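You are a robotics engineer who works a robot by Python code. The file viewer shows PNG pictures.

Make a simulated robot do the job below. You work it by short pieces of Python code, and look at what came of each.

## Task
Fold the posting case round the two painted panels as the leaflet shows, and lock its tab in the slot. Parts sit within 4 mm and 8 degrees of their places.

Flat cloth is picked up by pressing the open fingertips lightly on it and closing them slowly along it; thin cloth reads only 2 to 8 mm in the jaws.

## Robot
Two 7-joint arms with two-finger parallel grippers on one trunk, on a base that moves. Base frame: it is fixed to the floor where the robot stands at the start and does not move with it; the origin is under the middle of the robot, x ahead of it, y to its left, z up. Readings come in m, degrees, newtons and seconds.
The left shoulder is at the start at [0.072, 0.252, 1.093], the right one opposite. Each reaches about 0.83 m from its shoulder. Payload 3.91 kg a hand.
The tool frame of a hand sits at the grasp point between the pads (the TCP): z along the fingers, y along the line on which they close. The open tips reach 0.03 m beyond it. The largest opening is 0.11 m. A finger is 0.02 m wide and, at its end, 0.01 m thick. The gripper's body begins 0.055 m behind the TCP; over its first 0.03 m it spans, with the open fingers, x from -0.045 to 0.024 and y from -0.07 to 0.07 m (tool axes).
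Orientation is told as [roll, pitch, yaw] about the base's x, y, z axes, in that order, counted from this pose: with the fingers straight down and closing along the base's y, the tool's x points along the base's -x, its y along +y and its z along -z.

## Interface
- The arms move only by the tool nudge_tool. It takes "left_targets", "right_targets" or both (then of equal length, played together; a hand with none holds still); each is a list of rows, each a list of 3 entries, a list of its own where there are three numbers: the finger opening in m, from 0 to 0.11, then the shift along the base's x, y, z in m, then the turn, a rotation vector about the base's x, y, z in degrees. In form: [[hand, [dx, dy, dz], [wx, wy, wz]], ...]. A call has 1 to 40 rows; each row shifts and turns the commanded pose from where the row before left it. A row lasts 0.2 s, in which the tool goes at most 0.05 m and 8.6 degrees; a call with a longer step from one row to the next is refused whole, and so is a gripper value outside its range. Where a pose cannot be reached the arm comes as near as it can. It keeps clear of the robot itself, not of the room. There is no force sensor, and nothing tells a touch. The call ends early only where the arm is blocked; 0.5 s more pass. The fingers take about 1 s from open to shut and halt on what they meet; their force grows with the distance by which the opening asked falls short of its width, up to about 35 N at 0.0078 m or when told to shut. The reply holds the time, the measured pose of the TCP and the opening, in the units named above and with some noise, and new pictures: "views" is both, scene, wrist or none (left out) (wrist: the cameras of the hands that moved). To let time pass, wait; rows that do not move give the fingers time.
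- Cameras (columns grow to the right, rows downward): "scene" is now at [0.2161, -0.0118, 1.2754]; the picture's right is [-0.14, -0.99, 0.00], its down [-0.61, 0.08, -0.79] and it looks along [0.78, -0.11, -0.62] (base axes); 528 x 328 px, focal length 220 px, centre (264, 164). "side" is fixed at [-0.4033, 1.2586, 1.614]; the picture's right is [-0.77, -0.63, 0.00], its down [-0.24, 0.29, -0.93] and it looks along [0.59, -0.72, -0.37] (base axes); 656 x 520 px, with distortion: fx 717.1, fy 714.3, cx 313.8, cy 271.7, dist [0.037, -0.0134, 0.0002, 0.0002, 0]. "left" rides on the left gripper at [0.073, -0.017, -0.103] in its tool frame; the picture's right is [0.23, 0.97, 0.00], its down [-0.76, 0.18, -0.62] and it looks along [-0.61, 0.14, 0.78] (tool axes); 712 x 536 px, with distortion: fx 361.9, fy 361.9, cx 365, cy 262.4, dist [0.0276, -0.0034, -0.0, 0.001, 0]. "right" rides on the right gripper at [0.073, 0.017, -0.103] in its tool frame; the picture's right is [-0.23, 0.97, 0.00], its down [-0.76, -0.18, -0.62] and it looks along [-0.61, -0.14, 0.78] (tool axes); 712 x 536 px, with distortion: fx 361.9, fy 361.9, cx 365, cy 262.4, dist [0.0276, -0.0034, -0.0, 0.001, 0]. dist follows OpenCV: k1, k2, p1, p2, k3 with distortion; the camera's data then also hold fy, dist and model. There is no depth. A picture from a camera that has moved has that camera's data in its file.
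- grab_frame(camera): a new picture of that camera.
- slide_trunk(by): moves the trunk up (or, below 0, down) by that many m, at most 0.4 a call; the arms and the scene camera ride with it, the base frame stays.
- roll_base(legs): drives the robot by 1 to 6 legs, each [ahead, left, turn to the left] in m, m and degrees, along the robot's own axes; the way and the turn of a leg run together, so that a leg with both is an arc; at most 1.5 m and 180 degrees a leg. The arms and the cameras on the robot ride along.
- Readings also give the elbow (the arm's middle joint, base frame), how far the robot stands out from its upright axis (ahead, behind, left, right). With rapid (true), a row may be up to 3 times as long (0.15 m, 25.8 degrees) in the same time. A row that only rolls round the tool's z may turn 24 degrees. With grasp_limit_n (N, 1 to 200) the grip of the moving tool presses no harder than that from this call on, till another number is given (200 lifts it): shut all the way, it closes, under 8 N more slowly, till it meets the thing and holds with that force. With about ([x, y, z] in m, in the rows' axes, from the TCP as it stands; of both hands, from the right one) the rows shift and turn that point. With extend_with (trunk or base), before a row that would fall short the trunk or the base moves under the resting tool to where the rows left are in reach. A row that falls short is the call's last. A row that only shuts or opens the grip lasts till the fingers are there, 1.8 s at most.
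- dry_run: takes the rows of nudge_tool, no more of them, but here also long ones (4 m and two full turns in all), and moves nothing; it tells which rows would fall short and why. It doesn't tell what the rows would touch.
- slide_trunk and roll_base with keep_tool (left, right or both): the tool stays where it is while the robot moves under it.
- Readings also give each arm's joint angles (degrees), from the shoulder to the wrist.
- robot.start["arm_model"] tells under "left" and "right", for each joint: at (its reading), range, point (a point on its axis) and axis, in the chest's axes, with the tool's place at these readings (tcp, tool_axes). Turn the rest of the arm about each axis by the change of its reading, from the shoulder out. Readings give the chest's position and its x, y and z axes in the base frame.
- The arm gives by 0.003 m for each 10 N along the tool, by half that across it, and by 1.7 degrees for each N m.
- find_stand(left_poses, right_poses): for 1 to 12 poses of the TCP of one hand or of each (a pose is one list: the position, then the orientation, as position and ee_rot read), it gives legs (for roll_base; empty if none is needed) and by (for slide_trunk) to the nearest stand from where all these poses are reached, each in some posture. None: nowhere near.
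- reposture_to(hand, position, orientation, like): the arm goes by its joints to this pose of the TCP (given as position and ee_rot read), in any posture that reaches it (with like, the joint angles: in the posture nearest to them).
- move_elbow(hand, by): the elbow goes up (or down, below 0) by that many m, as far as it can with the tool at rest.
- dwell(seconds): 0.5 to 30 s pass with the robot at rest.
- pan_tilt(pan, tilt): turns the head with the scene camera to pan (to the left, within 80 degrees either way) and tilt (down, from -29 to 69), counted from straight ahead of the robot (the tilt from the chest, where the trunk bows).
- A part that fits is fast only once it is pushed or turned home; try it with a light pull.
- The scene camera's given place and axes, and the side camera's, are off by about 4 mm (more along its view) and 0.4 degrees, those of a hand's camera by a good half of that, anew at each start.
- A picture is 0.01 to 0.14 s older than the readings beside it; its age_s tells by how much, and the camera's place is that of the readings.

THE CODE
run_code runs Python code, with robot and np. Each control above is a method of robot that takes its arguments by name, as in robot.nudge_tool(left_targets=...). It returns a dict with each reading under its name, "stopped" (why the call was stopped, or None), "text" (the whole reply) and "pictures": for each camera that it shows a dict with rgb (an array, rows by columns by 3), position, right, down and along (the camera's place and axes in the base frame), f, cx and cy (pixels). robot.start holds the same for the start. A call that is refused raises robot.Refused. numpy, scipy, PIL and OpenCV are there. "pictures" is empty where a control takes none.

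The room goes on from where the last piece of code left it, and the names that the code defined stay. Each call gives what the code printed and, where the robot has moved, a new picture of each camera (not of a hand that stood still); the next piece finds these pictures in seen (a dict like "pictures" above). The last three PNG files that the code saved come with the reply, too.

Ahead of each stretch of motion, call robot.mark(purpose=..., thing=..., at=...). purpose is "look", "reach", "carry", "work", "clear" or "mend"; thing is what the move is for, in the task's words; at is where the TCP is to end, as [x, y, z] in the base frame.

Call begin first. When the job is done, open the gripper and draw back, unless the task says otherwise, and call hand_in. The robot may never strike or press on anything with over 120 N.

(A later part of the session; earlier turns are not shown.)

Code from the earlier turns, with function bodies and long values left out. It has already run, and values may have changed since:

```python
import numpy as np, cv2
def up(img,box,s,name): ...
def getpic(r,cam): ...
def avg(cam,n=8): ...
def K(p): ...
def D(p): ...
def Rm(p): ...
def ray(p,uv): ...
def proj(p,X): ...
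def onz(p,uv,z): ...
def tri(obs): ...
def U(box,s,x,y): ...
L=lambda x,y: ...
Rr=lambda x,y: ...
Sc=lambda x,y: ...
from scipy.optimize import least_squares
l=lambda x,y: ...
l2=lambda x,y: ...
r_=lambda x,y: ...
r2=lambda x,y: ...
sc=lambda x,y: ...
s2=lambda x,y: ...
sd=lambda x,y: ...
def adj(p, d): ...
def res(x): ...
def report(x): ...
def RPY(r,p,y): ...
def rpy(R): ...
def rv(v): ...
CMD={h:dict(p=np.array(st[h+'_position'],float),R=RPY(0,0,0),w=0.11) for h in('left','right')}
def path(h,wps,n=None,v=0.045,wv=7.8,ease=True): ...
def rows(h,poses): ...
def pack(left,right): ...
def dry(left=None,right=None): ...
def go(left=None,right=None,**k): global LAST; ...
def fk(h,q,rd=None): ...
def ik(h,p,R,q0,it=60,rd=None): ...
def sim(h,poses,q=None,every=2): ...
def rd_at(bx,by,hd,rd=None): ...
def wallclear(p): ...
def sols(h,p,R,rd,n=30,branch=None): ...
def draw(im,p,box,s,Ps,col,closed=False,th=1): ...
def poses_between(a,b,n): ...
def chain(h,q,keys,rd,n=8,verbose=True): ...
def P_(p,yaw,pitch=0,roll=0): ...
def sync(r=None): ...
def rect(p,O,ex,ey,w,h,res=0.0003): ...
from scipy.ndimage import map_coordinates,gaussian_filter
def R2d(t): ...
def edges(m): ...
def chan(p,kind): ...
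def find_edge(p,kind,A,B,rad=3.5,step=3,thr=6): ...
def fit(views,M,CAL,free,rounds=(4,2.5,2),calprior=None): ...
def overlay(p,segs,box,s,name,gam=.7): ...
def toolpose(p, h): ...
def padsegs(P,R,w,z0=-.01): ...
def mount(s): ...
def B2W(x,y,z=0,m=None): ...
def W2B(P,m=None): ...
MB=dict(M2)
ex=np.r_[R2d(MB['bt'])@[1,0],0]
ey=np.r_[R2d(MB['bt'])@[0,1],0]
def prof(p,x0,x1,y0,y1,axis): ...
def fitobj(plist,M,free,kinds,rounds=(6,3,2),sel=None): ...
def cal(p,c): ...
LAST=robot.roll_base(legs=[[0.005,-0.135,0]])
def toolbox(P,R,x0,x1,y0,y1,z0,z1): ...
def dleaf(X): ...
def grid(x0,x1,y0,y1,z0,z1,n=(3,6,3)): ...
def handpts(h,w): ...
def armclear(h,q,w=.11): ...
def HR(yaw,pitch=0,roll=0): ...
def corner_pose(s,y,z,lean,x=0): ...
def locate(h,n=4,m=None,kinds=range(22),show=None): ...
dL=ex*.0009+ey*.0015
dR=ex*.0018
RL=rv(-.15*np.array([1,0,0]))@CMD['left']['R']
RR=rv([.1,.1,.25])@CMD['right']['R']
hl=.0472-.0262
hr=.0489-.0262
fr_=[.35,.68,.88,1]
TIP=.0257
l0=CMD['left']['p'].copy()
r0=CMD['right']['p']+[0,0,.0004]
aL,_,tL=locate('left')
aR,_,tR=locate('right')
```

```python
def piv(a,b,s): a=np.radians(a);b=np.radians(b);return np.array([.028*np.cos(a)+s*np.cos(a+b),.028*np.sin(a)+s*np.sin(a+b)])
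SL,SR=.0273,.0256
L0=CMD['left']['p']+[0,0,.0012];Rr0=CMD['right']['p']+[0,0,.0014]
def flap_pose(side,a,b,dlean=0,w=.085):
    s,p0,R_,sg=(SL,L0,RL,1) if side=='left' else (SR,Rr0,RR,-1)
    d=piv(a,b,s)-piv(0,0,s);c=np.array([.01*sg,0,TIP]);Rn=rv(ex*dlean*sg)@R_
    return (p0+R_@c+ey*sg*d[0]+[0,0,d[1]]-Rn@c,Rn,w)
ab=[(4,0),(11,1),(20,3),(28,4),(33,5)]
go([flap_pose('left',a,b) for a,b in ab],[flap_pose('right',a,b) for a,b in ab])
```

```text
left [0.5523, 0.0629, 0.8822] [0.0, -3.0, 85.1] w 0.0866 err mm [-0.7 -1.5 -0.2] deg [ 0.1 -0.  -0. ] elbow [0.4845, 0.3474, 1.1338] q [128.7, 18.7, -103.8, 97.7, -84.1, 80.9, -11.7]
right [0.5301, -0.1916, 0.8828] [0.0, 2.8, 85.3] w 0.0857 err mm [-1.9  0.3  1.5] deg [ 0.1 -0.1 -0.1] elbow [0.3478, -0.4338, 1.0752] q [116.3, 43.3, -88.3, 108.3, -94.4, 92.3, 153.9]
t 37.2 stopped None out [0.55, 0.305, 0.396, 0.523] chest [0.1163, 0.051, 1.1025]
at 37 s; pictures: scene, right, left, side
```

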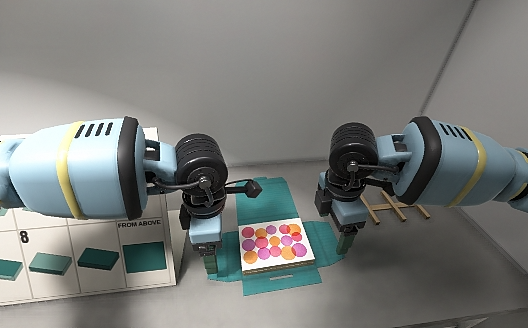

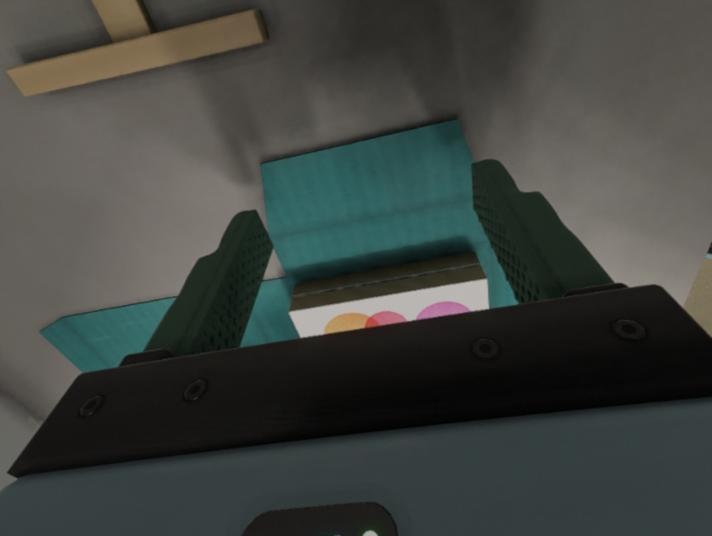

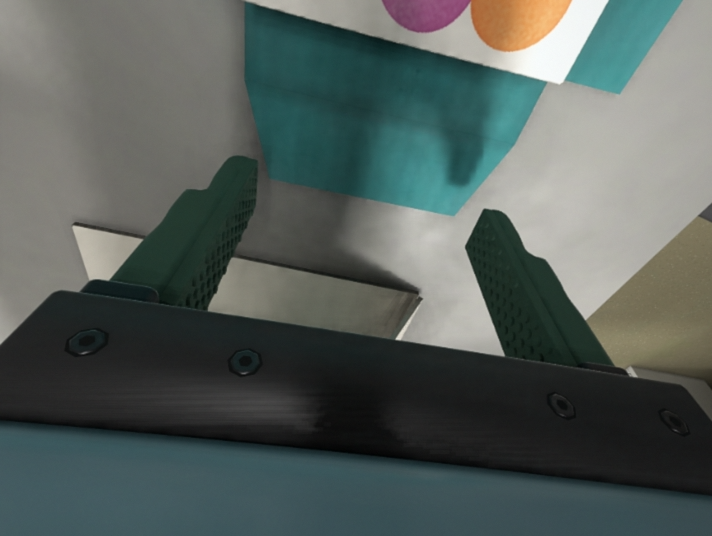

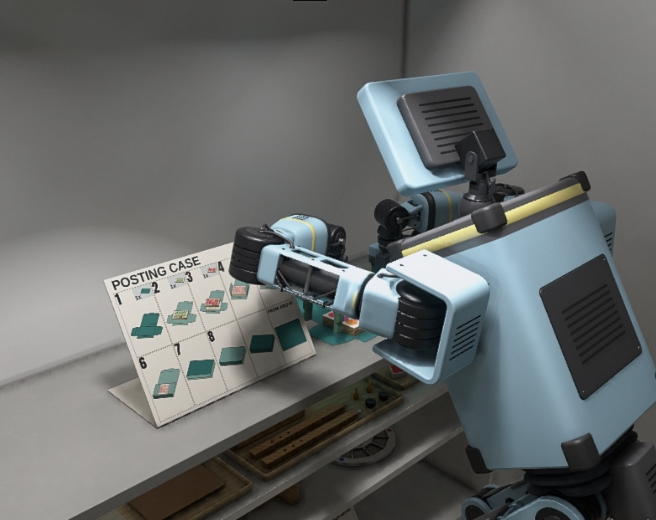

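```python
G=dict(hd=.0575,cr=.0587,hw=.0776,wall=.028,flap=.0397,fh=.0457,front=.0286,back=.030,lid=.120,tuck=.0222,tab=.0103,lw=.0698)
ST=dict(bx=MB['bx'],by=MB['by']-.001,bt=MB['bt'],zt=.8248,aL=0,bL=0,aR=0,bR=0,f=0,k=0,l=0,t=0,tb=0)
def case(s):
    """outline and creases in world, dict name->polyline"""
    out={}
    def Wd(pts):
        pts=np.array(pts,float);q=pts[:,:2]@R2d(s['bt']).T+[s['bx'],s['by']];return np.c_[q,pts[:,2]+s['zt']]
    def d(a): return np.array([np.cos(np.radians(a)),np.sin(np.radians(a))])
    for sg,n in((1,'L'),(-1,'R')):
        p0=np.array([G['hw'],0]);p1=p0+G['wall']*d(s['a'+n]);p2=p1+G['flap']*d(s['a'+n]+s['b'+n]);f=lambda x,p:(x,sg*p[0],p[1])
        out['wall'+n]=Wd([f(-G['hd'],p0),f(-G['hd'],p1),f(G['hd'],p1),f(G['hd'],p0)][::sg])
        out['flap'+n]=Wd([f(-G['hd'],p1),f(-G['fh'],p2),f(G['fh'],p2),f(G['hd'],p1)][::sg])
    p0=np.array([G['cr'],0]);p1=p0+G['front']*d(s['f']);f=lambda y,p:(-p[0],y,p[1])
    out['front']=Wd([f(-G['hw'],p0),f(-G['hw'],p1),f(G['hw'],p1),f(G['hw'],p0)])
    s0=p0+.0033*d(s['f']);s1=p0+.0087*d(s['f']);out['slot']=Wd([f(-.0238,s0),f(.0238,s0),f(.0238,s1),f(-.0238,s1),f(-.0238,s0)])
    f=lambda y,p:(p[0],y,p[1]);a=0;p=p0
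    for nm,key,w0,w1 in(('back','k',G['hw'],G['hw']),('lid','l',G['hw'],G['hw']),('tuck','t',G['hw'],G['lw']),('tab','tb',.0225,.018)):
        a+=s[key];q=p+G[nm]*d(a);out[nm]=Wd([f(w0,p),f(w1,q),f(-w1,q),f(-w0,p)]);p=q
    return out
def find_edge3(p,A,B,cen,rad=3.5,step=3,thr=5,kind='teal'):
    a,b,c=proj(p,[A,B,cen]);Lp=np.linalg.norm(b-a)
    if Lp<7 or Lp>3000 or min((np.array([A,B])-p['position'])@p['along'])<.02: return []
    ts=np.linspace(2.5/Lp,1-2.5/Lp,max(2,int(Lp/step)));X=A+ts[:,None]*(B-A);uv=proj(p,X)
    tn=proj(p,X+1e-3*(B-A))-uv;tn/=np.linalg.norm(tn,axis=1)[:,None];n=np.c_[-tn[:,1],tn[:,0]];n*=np.sign(np.sum(n*(c-uv),1))[:,None]
    ss=np.arange(-rad-1,rad+1.01,.25);ch=chan(p,kind);out=[];H,Wd=ch.shape
    for t,u,nn,tt in zip(ts,uv,n,tn):
        if not(6<u[0]<Wd-7 and 6<u[1]<H-7):continue
        if 'mask' in p and p['mask'][int(u[1]),int(u[0])]:continue
        pr=np.mean([map_coordinates(ch,(u+k*tt+ss[:,None]*nn)[:,::-1].T,order=1) for k in(-1,0,1)],0)
        g=gaussian_filter(np.gradient(pr)*4,2);g[:4]=0;g[-4:]=0;i=g.argmax()
        if g[i]<thr or i<=4 or i>=len(ss)-5:continue
        o=(g[i-1]-g[i+1])/(2*(g[i-1]-2*g[i]+g[i+1]));out.append((t,u+(ss[i]+o*.25)*nn,nn))
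    return out
def handmask(p,h,w):
    P,R=toolpose(p['raw'],h);m=np.zeros(p['rgb'].shape[:2],np.uint8)
    for k in(1,-1):
        for bx in(grid(-.012,.012,k*(w/2),k*(w/2+.014),0,.027,(2,2,2)),grid(-.012,.012,k*w/2,k*(w/2+.02),-.06,.003,(2,2,2))):
            cv2.fillConvexPoly(m,cv2.convexHull(proj(p,bx@R.T+P).astype(np.int32)),1)
    poly=[(0,385),(80,368),(660,278),(712,300),(712,536),(0,536)] if h=='right' else [(0,300),(50,285),(680,378),(712,390),(712,536),(0,536)]
    cv2.fillPoly(m,[np.array(poly,np.int32)],1);return cv2.dilate(m,np.ones((5,5),np.uint8))
def shot(c,n=4):
    a=avg(c,n);p=cal(a,c);p['raw']=a
    if c in('left','right'): p['mask']=handmask(p,c,LAST[c+'_width']);p['tcp']=toolpose(a,c)
    return p
ANG=('aL','bL','aR','bR','f','k','l','t','tb')
def fitcase(plist,s,free,sel,rounds=(8,4,2),quiet=False):
    sc_=np.array([1 if k in ANG else (.01 if k=='bt' else .001) for k in free]);x0=np.array([s[k] for k in free]);x=x0.copy()
    def mk(x): m=dict(s);m.update(zip(free,x));return m
    for rad in rounds:
        C=case(mk(x));obs=[]
        for p in plist:
            obs.append([(nm,i,t,u,n) for nm,ii in sel.items() for i in ii for t,u,n in find_edge3(p,C[nm][i],C[nm][i+1],C[nm].mean(0),rad)])
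        def rs(x):
            C=case(mk(x));r=[(x-x0)/sc_/30]
            for p,ob in zip(plist,obs):
                if not ob:continue
                X=np.array([C[nm][i]+t*(C[nm][i+1]-C[nm][i]) for nm,i,t,u,n in ob]);e=np.sum((proj(p,X)-np.array([o[3] for o in ob]))*np.array([o[4] for o in ob]),1)
                r.append(np.sign(e)*np.sqrt(np.log1p((e/(.25*rad))**2))*.25*rad)
            return np.concatenate(r)
        so=least_squares(rs,x,x_scale=sc_);x=so.x
    m=mk(x)
    if not quiet: print('n',[len(o) for o in obs],'rms %.2f'%np.sqrt(np.mean(so.fun**2)),{k:round(float(m[k] if k in ANG else np.degrees(m[k]) if k=='bt' else m[k]*1000),1) for k in free})
    return m
def show(p,s,box,sc_,name,gam=.7,extra=[]):
    segs=[sg for sg in list(case(s).values())+list(extra) if ((np.array(sg)-p['position'])@p['along']).min()>.02]
    overlay(p,segs,box,sc_,name,gam)
pL_,pR_,pS=shot('left'),shot('right'),shot('scene')
sR=fitcase([pR_],dict(ST,aR=4),['bx','by','bt','zt','aR','bR'],dict(wallR=[0,2],flapR=[0,1,2],lid=[2],back=[2],tuck=[1,2]))
sL=fitcase([pL_],ST,['bx','by','bt','zt','aL','bL'],dict(wallL=[0,2],flapL=[0,1,2],front=[1,2]))
print(W2B(pR_['tcp'][0],sR),W2B(pL_['tcp'][0],sL))
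show(pR_,sR,(20,80,600,380),2.6,'a.png',.6);show(pL_,sL,(150,0,712,300),2.6,'b.png')
```

```text
n [160] rms 0.15 {'bx': 541.5, 'by': -67.0, 'bt': -4.7, 'zt': 824.5, 'aR': 0.2, 'bR': 1.9}
n [253] rms 0.08 {'bx': 542.0, 'by': -68.4, 'bt': -4.6, 'zt': 826.1, 'aL': -0.2, 'bL': 2.3}
[-0.0008 -0.1257  0.0573] [0.001  0.131  0.0565]
at 37 s; pictures: a.png, b.png
```

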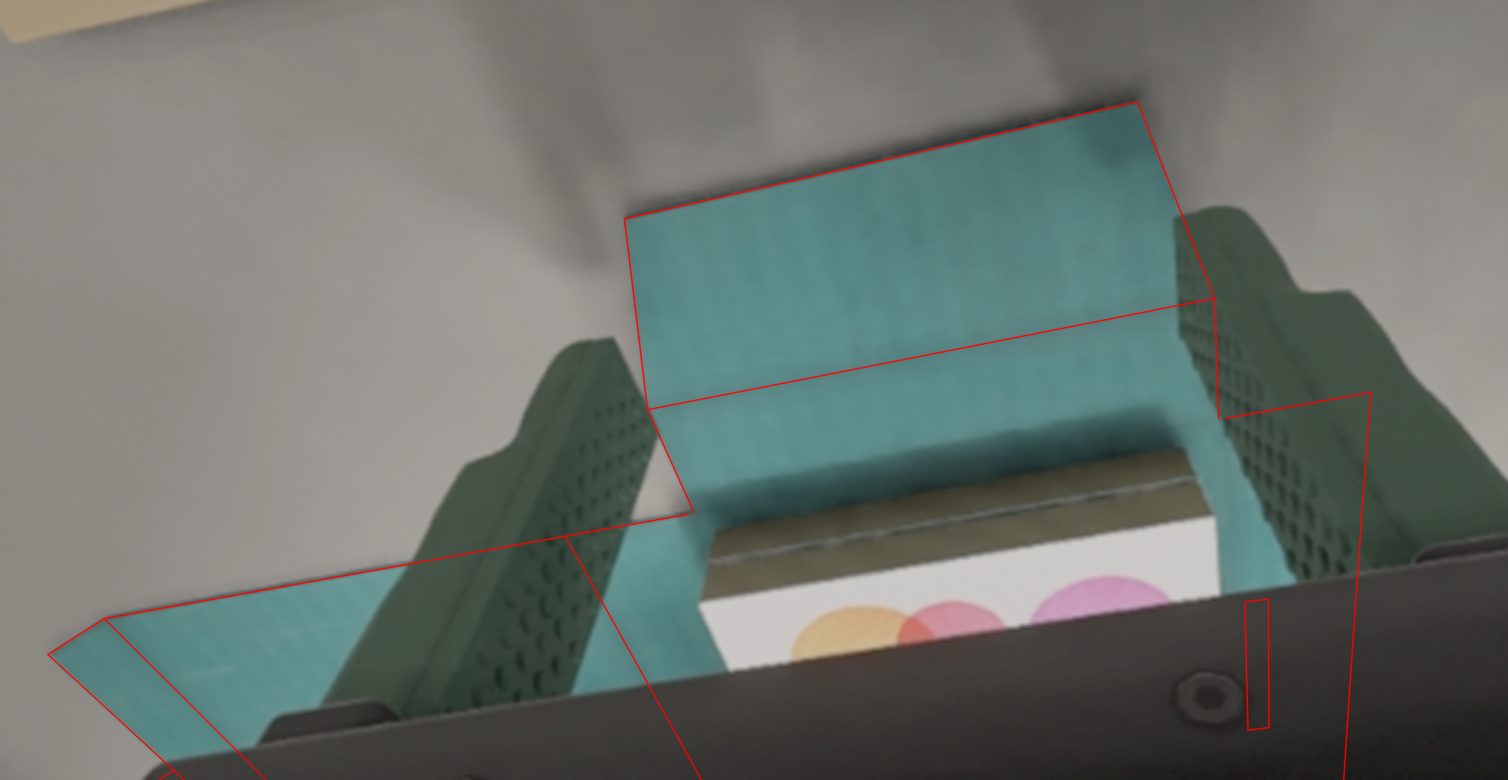

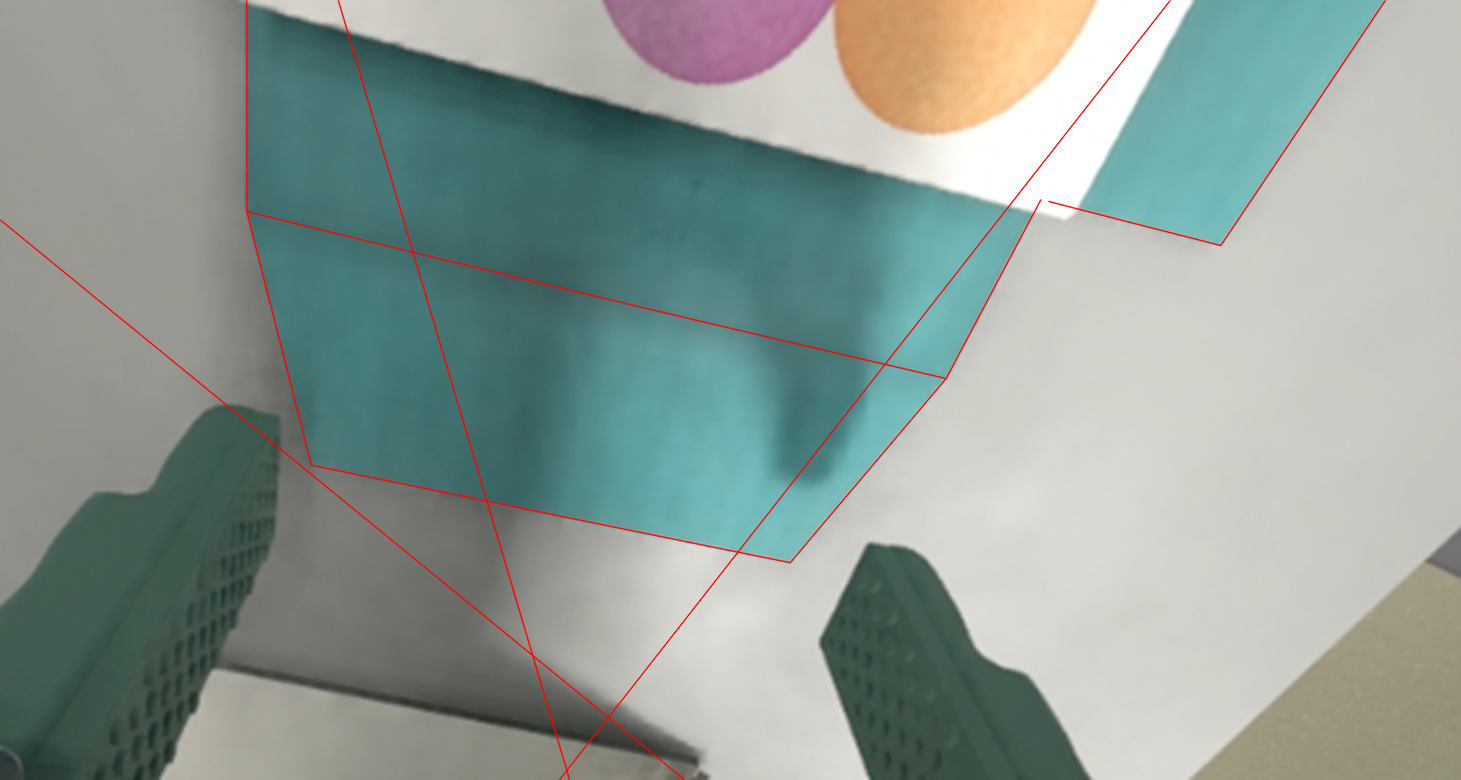

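```python
ST.update(bx=.5417,by=-.0676,bt=np.radians(-4.65),bL=2.3,bR=1.9)
ex=np.r_[R2d(ST['bt'])@[1,0],0];ey=np.r_[R2d(ST['bt'])@[0,1],0];ez=np.array([0,0,1.]);YAW=np.degrees(ST['bt'])
def V(x,y,z): return ex*x+ey*y+ez*z
l1=CMD['left']['p']+V(-.001,.1465-.131,.0238-.0565);r1=CMD['right']['p']+V(.0008,-.1473+.1257,.0241-.0573)
RL=rv([0,0,.2])@RL;RR=rv([0,0,.1])@RR
robot.mark(purpose='mend',thing='side flaps of the posting case',at=list(r1))
def down(h,t,R_,w):
    p0=CMD[h]['p'];d=t-p0;return [(p0+d*[a,a,b],R_,w) for a,b in((.4,.15),(.8,.4),(1,.7),(1,.9),(1,1))]
go(down('left',l1,RL,.106),down('right',r1,RR,.106),grasp_limit_n=5)
selR=dict(wallR=[0,2],flapR=[0,1,2],lid=[2],back=[2],tuck=[1,2]);selL=dict(wallL=[0,2],flapL=[0,1,2],front=[1,2])
def lookR(s=None,free=['bx','by','bt','zt','aR','bR'],rounds=(8,4,2)):
    global pR_,sR
    pR_=shot('right');sR=fitcase([pR_],s or ST,free,selR,rounds);print('  right tcp',(W2B(pR_['tcp'][0],sR)*1000).round(1));return sR
def lookL(s=None,free=['bx','by','bt','zt','aL','bL'],rounds=(8,4,2)):
    global pL_,sL
    pL_=shot('left');sL=fitcase([pL_],s or ST,free,selL,rounds);print('  left tcp',(W2B(pL_['tcp'][0],sL)*1000).round(1));return sL
lookR();lookL()
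```

```text
left [0.5537, 0.0779, 0.8509] [-0.1, -3.0, 85.4] w 0.1058 err mm [ 0.4 -2.   1.2] deg [ 0.1 -0.1  0.1] elbow [0.4893, 0.3606, 1.1185] q [125.6, 20.8, -106.0, 99.0, -87.7, 78.2, -11.5]
right [0.5308, -0.2152, 0.8501] [0.1, 2.8, 85.4] w 0.1066 err mm [-0.2 -1.7  2. ] deg [ 0.1 -0.  -0.1] elbow [0.3356, -0.4404, 1.0665] q [113.4, 46.0, -90.8, 107.6, -97.5, 88.5, 150.9]
t 38.5 stopped None out [0.562, 0.304, 0.41, 0.536] chest [0.1156, 0.0515, 1.1045]
n [140] rms 0.10 {'bx': 541.9, 'by': -69.0, 'bt': -4.7, 'zt': 824.0, 'aR': 1.2, 'bR': 0.6}
  right tcp [   0.5 -147.9   25.1]
n [242] rms 0.12 {'bx': 541.4, 'by': -68.0, 'bt': -4.9, 'zt': 825.9, 'aL': 0.6, 'bL': 1.4}
  left tcp [ -0.3 147.   24.9]
at 39 s; pictures: scene, right, left, side
```

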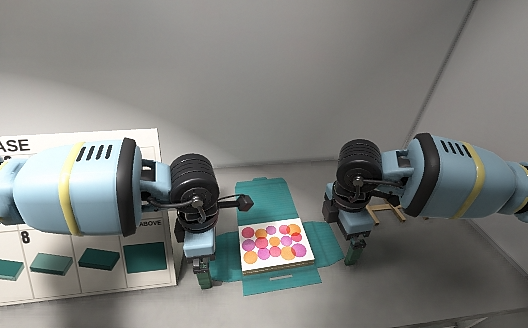

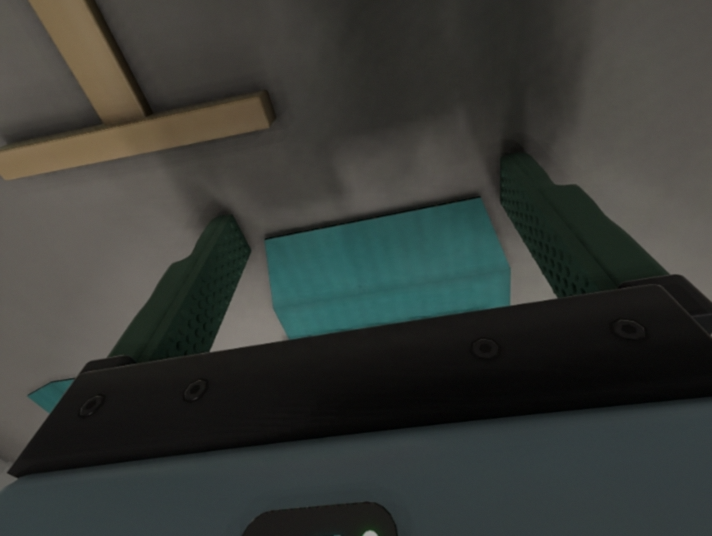

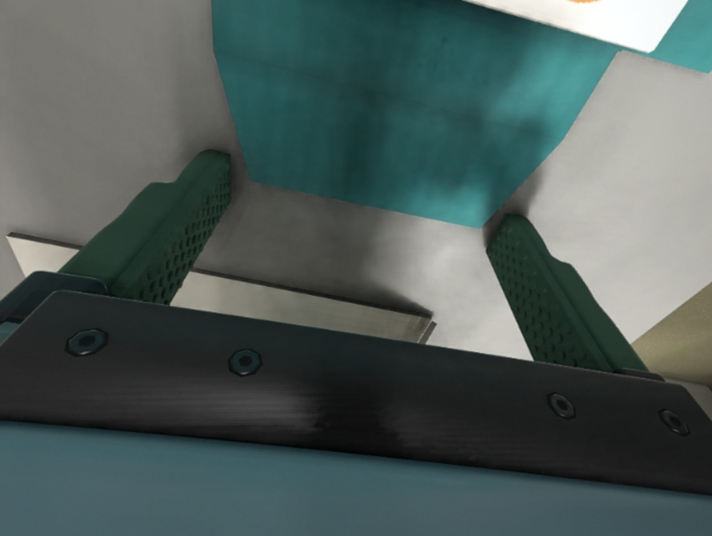

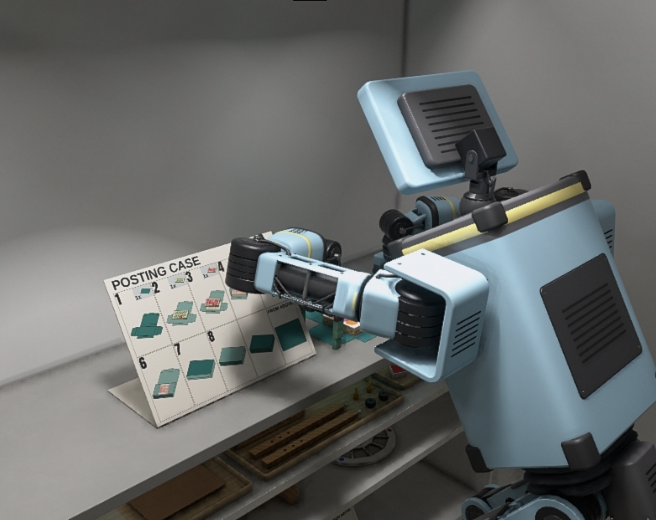

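```python
r0=CMD['right']['p'].copy()
go(None,[(r0,RR,.085)])
lookR(sR)
SR=.0336;Rr0=r0+[0,0,.001]
go(None,[flap_pose('right',a,b) for a,b in[(3,0),(7,0),(11,1)]])
lookR(dict(sR,aR=10,bR=4),rounds=(12,6,2))
show(pR_,sR,(170,100,580,340),3.6,'a.png',.6)
```

```text
right [0.5308, -0.2148, 0.8501] [0.1, 2.7, 85.4] w 0.0944 err mm [-0.2 -1.3  2. ] deg [ 0.2 -0.  -0.1] elbow [0.3348, -0.4421, 1.0652] q [113.4, 46.0, -90.8, 107.7, -97.5, 88.4, 150.8]
t 39.9 stopped None out [0.556, 0.304, 0.41, 0.536] chest [0.1155, 0.0517, 1.1044]
n [105] rms 0.09 {'bx': 542.1, 'by': -69.0, 'bt': -4.6, 'zt': 824.3, 'aR': 0.5, 'bR': 1.5}
  right tcp [  -0.  -147.5   24.7]
right [0.5319, -0.2114, 0.8624] [0.1, 2.7, 85.4] w 0.0938 err mm [0.8 0.9 1. ] deg [ 0.2 -0.  -0.1] elbow [0.3386, -0.4434, 1.0717] q [114.4, 45.8, -89.9, 107.9, -96.4, 89.8, 151.1]
t 41.2 stopped None out [0.556, 0.304, 0.41, 0.535] chest [0.1159, 0.0515, 1.1044]
n [137] rms 0.14 {'bx': 542.5, 'by': -67.3, 'bt': -4.5, 'zt': 825.5, 'aR': 11.3, 'bR': 2.6}
  right tcp [   0.1 -146.4   36.8]
at 41 s; pictures: scene, right, side, a.png
```

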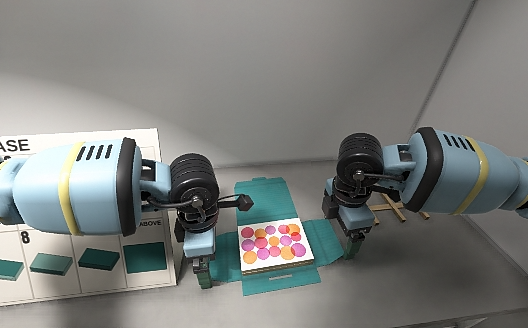

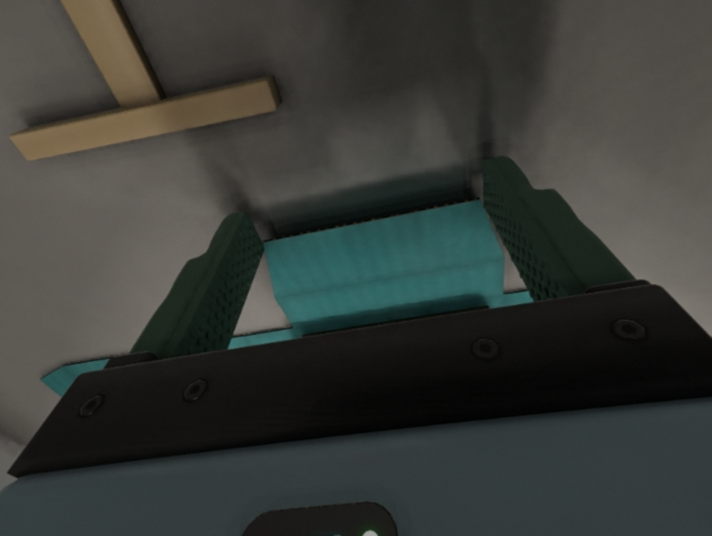

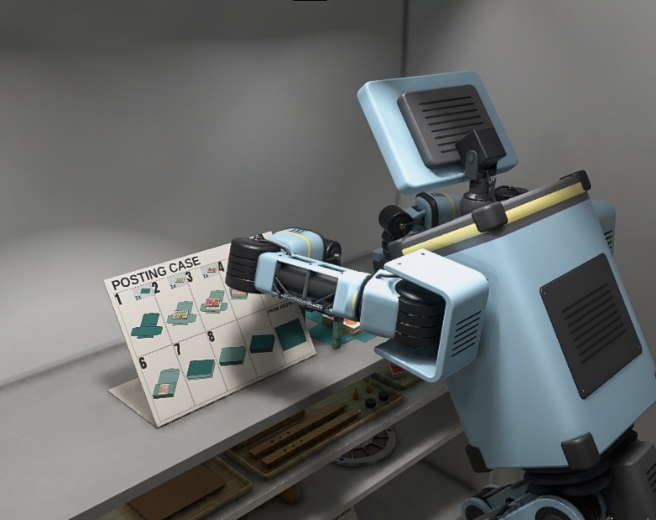

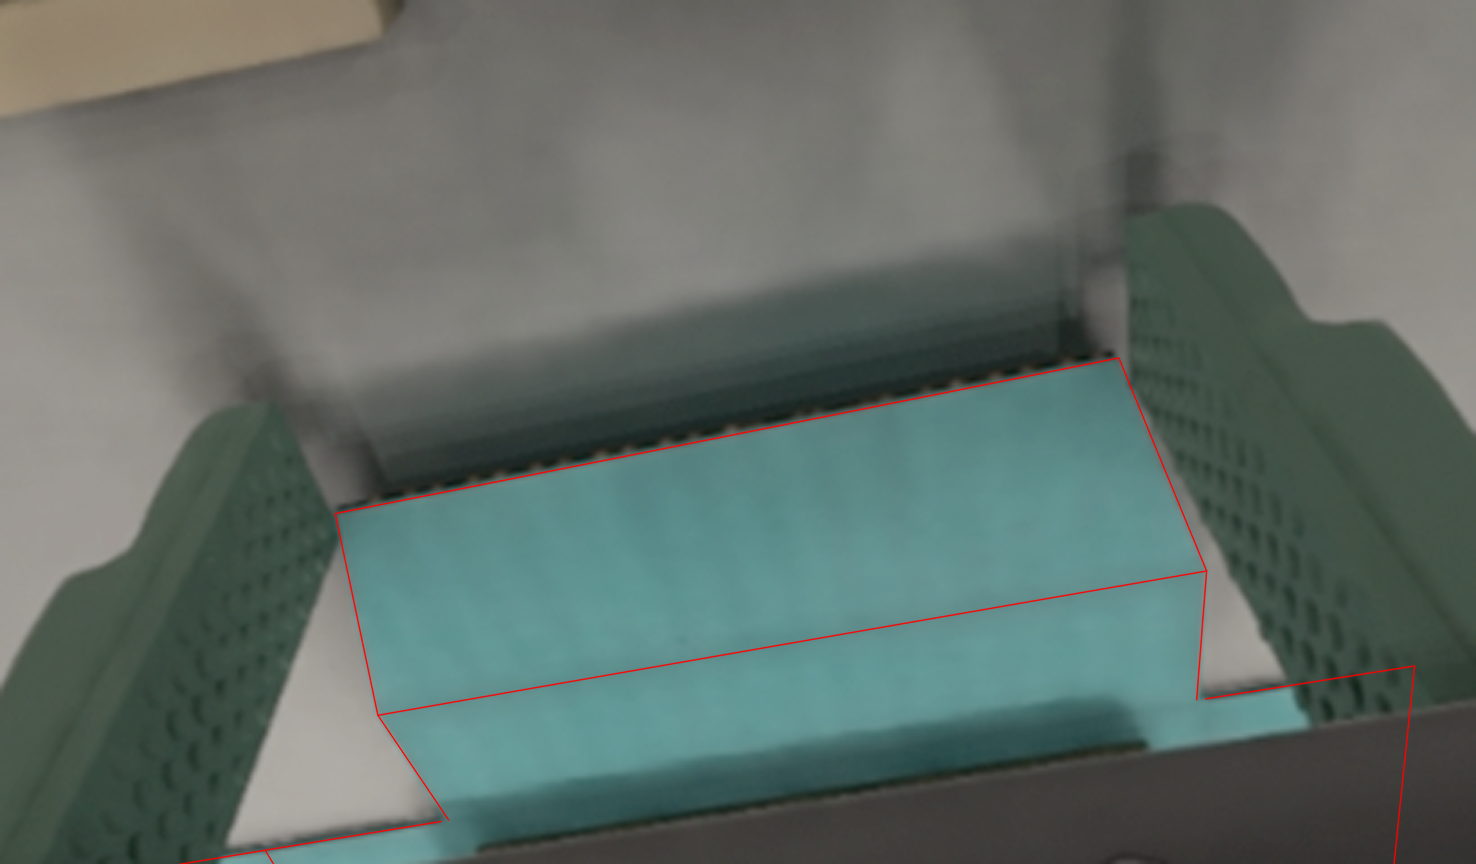

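```python
robot.mark(purpose='work',thing='right side wall of the posting case',at=list(flap_pose('right',90,10)[0]))
go(None,[flap_pose('right',a,b) for a,b in[(15,3),(21,6),(27,8),(31,10)]])
lookR(dict(sR,aR=31,bR=10),rounds=(12,6,2))
show(pR_,sR,(20,60,600,380),2.6,'a.png',.6)
pS=shot('scene');show(pS,sR,(200,165,370,300),8,'b.png')
```

```text
right [0.5316, -0.2012, 0.885] [0.1, 2.8, 85.5] w 0.0937 err mm [-0.4  0.1 -0.5] deg [ 0.1 -0.   0. ] elbow [0.3437, -0.4324, 1.0765] q [116.2, 44.3, -88.4, 107.9, -94.3, 92.3, 152.4]
t 42.3 stopped None out [0.556, 0.304, 0.41, 0.528] chest [0.1159, 0.0516, 1.1044]
n [138] rms 0.16 {'bx': 543.4, 'by': -57.0, 'bt': -4.6, 'zt': 839.0, 'aR': 18.7, 'bR': 2.4}
  right tcp [   0.3 -144.5   44.3]
at 42 s; pictures: scene, right, side, a.png, b.png
```

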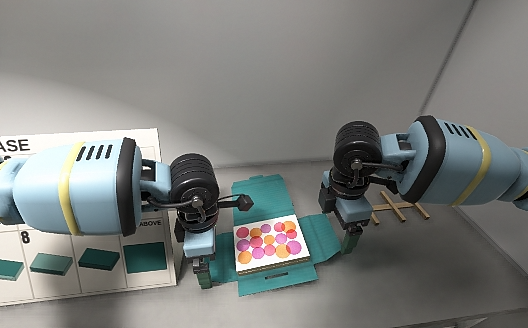

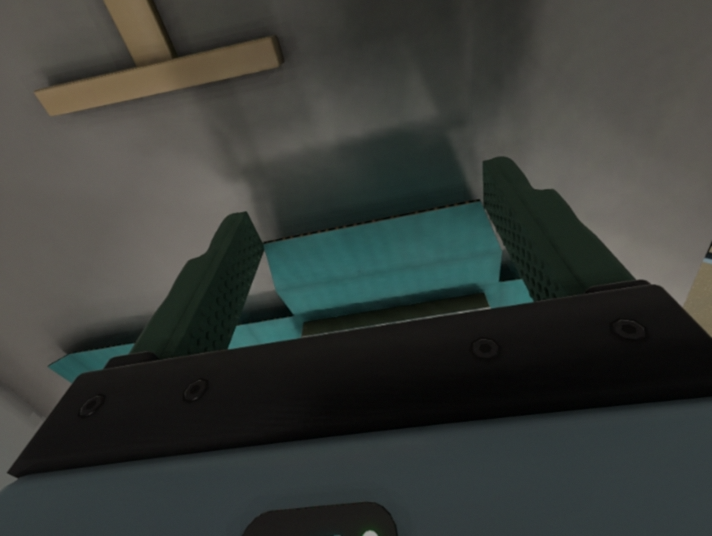

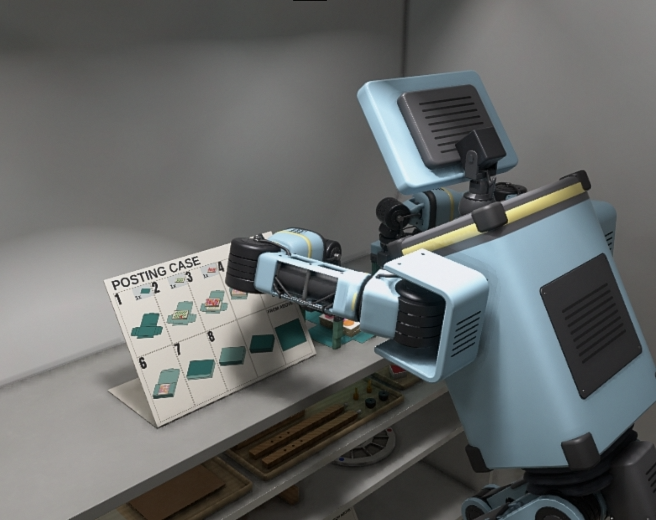

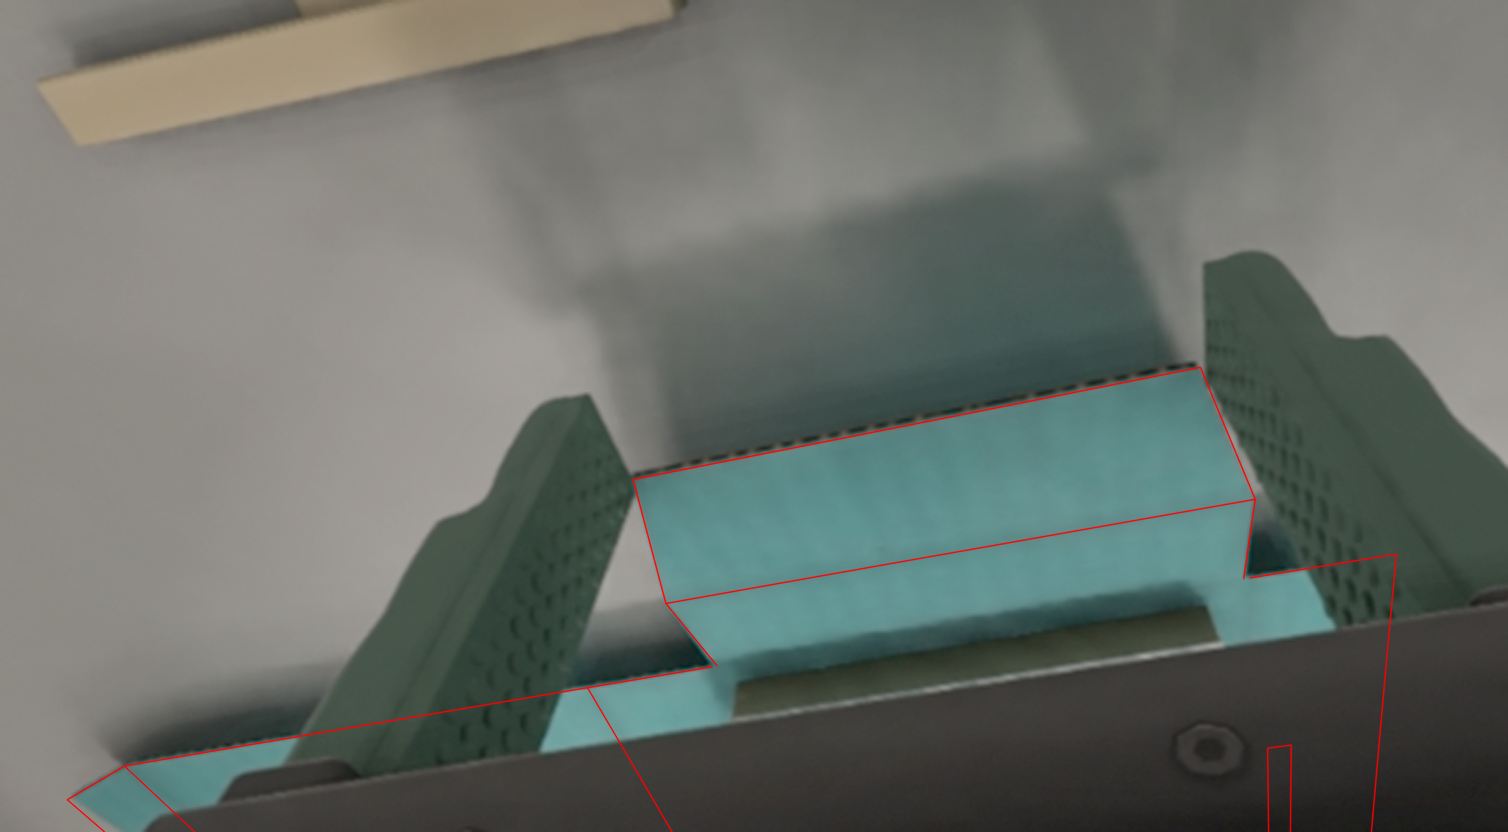

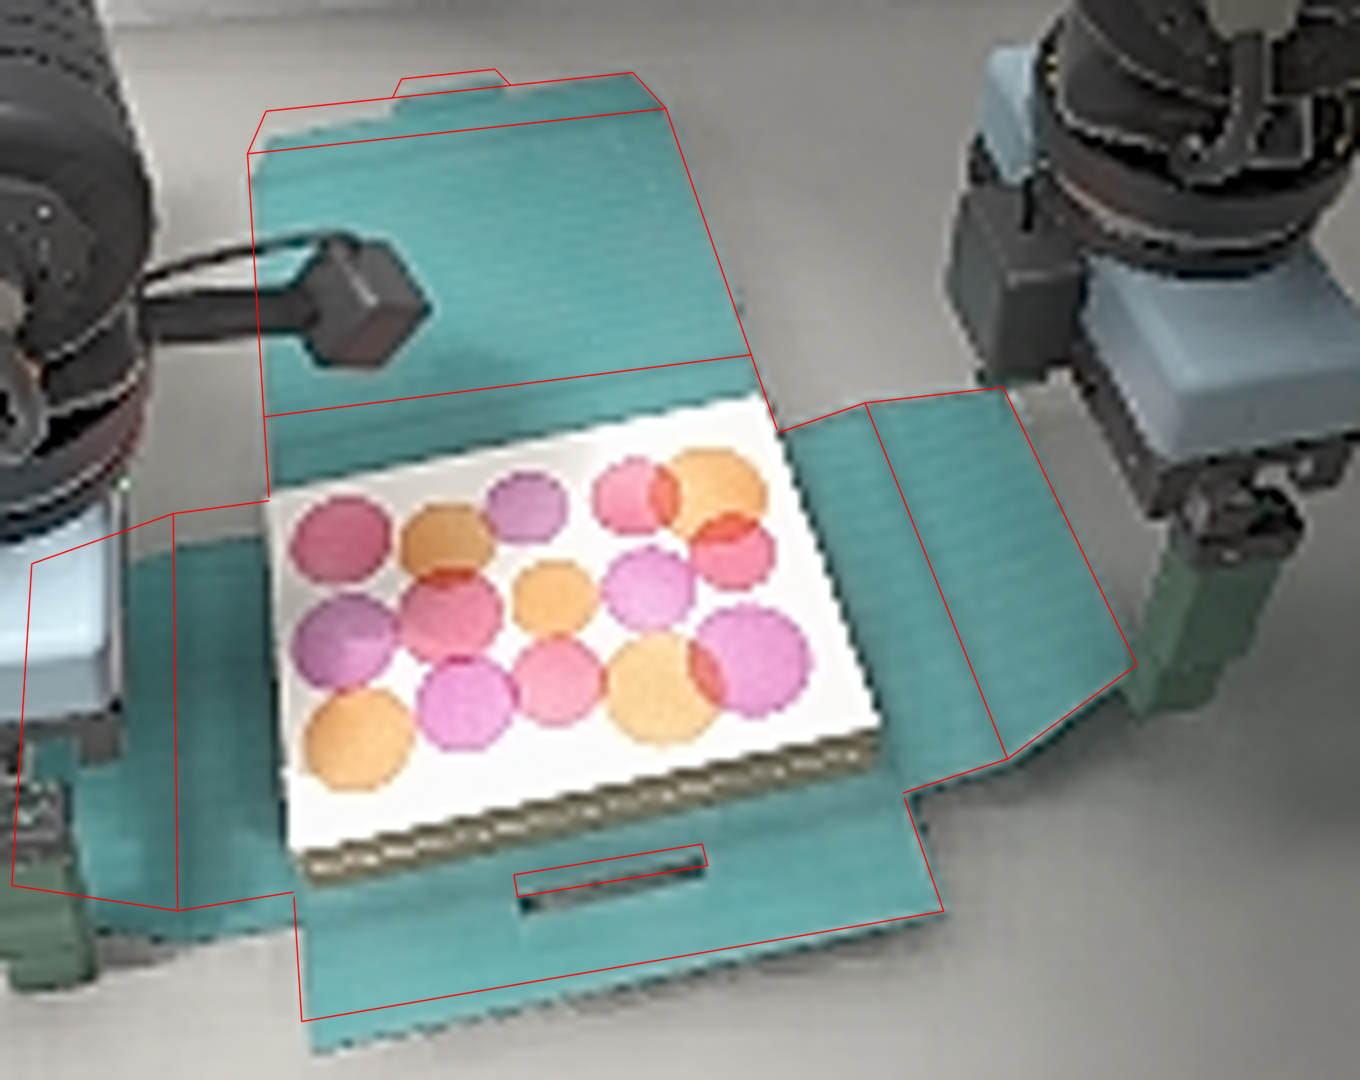

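```python
p0=CMD['right']['p'].copy()
robot.mark(purpose='work',thing='side walls of the posting case',at=list(p0-ey*.011))
go(None,[(p0-ey*.006,RR,.085),(p0-ey*.011,RR,.085)])
lookL(dict(sL,bL=2,aL=0))
lookR(dict(sR,by=sR['by']-.011))
show(pL_,sL,(150,0,712,300),2.6,'b.png')
```

```text
right [0.5302, -0.2119, 0.8864] [0.1, 2.7, 85.5] w 0.0937 err mm [-0.9  0.4  0.9] deg [ 0.2 -0.   0. ] elbow [0.3361, -0.4419, 1.0818] q [116.2, 46.0, -88.2, 108.2, -94.2, 92.3, 151.0]
t 42.9 stopped None out [0.556, 0.304, 0.41, 0.536] chest [0.1159, 0.0515, 1.1044]
n [229] rms 0.13 {'bx': 541.9, 'by': -70.2, 'bt': -4.6, 'zt': 825.9, 'aL': -0.6, 'bL': 1.4}
  left tcp [ -0.1 148.9  24.9]
n [138] rms 0.18 {'bx': 540.9, 'by': -69.3, 'bt': -4.4, 'zt': 841.2, 'aR': 19.1, 'bR': 2.1}
  right tcp [   0.3 -144.5   44.6]
at 43 s; pictures: scene, right, side, b.png
```

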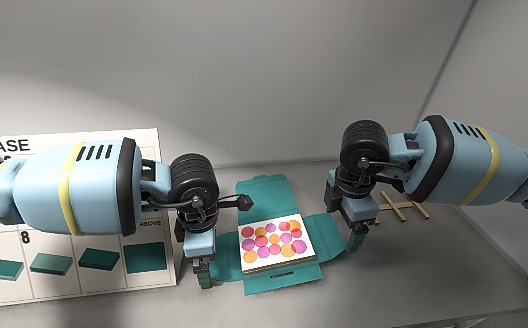

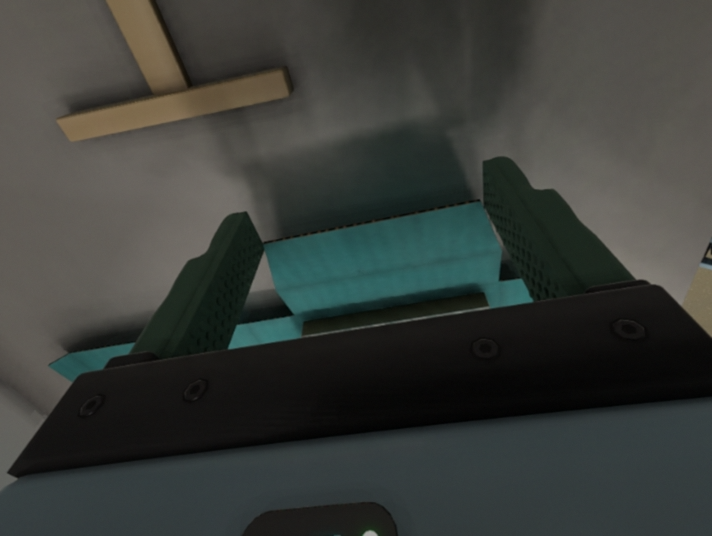

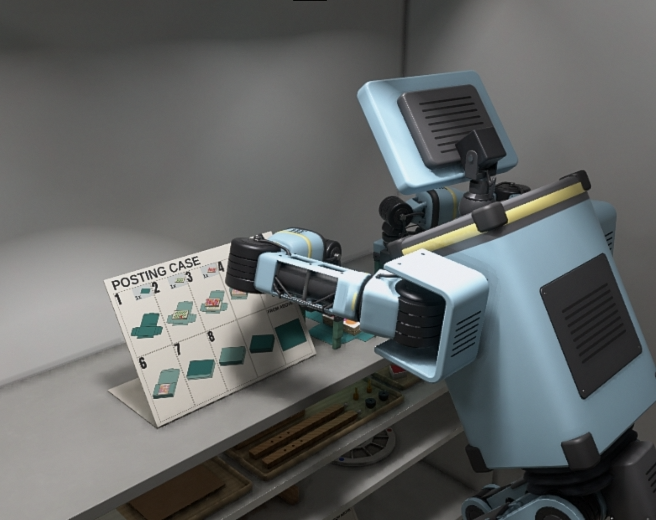

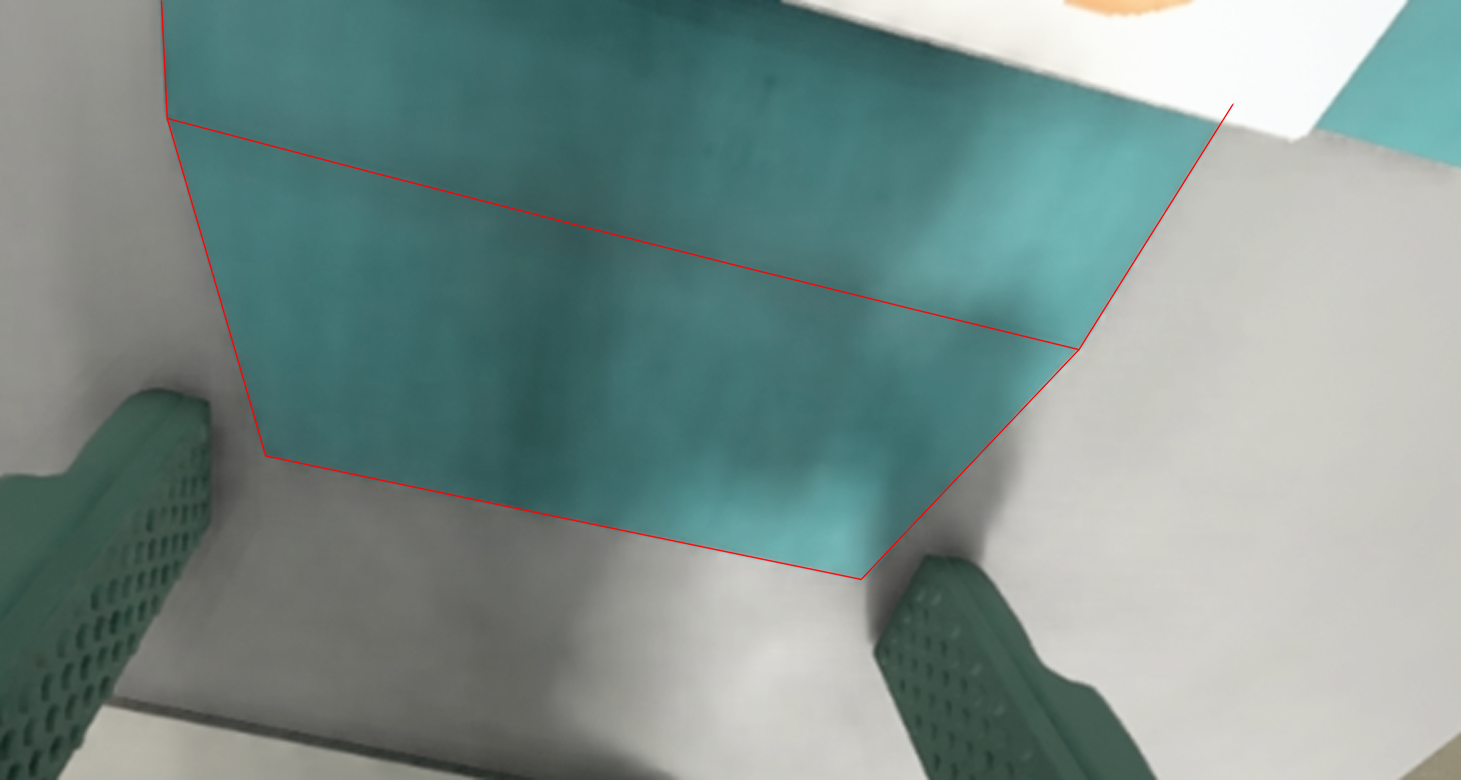

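```python
p0=CMD['right']['p'].copy()
t=p0+V(0,-.001,-.019)
go(None,[(p0+(t-p0)*f,RR,.085) for f in(.4,.8,1)])
lookL(dict(sL,bL=2,aL=2))
lookR(dict(sR,zt=.8255,aR=14))
show(pL_,sL,(150,0,712,300),2.6,'b.png');show(pR_,sR,(20,60,600,380),2.6,'a.png',.6)
```

```text
right [0.5291, -0.2136, 0.8666] [0.1, 2.7, 85.4] w 0.0937 err mm [-2.  -0.3  0.1] deg [ 0.2 -0.  -0.1] elbow [0.3347, -0.4459, 1.0684] q [114.3, 46.1, -89.0, 108.1, -96.2, 90.6, 150.9]
t 44.0 stopped None out [0.556, 0.304, 0.41, 0.536] chest [0.1159, 0.0517, 1.1044]
n [240] rms 0.12 {'bx': 541.5, 'by': -68.9, 'bt': -4.7, 'zt': 825.8, 'aL': 0.3, 'bL': 1.4}
  left tcp [  0.2 147.8  25.1]
n [139] rms 0.15 {'bx': 541.1, 'by': -68.1, 'bt': -4.5, 'zt': 826.3, 'aR': 13.4, 'bR': 4.3}
  right tcp [   0.1 -146.    40.1]
at 44 s; pictures: scene, right, side, b.png, a.png
```

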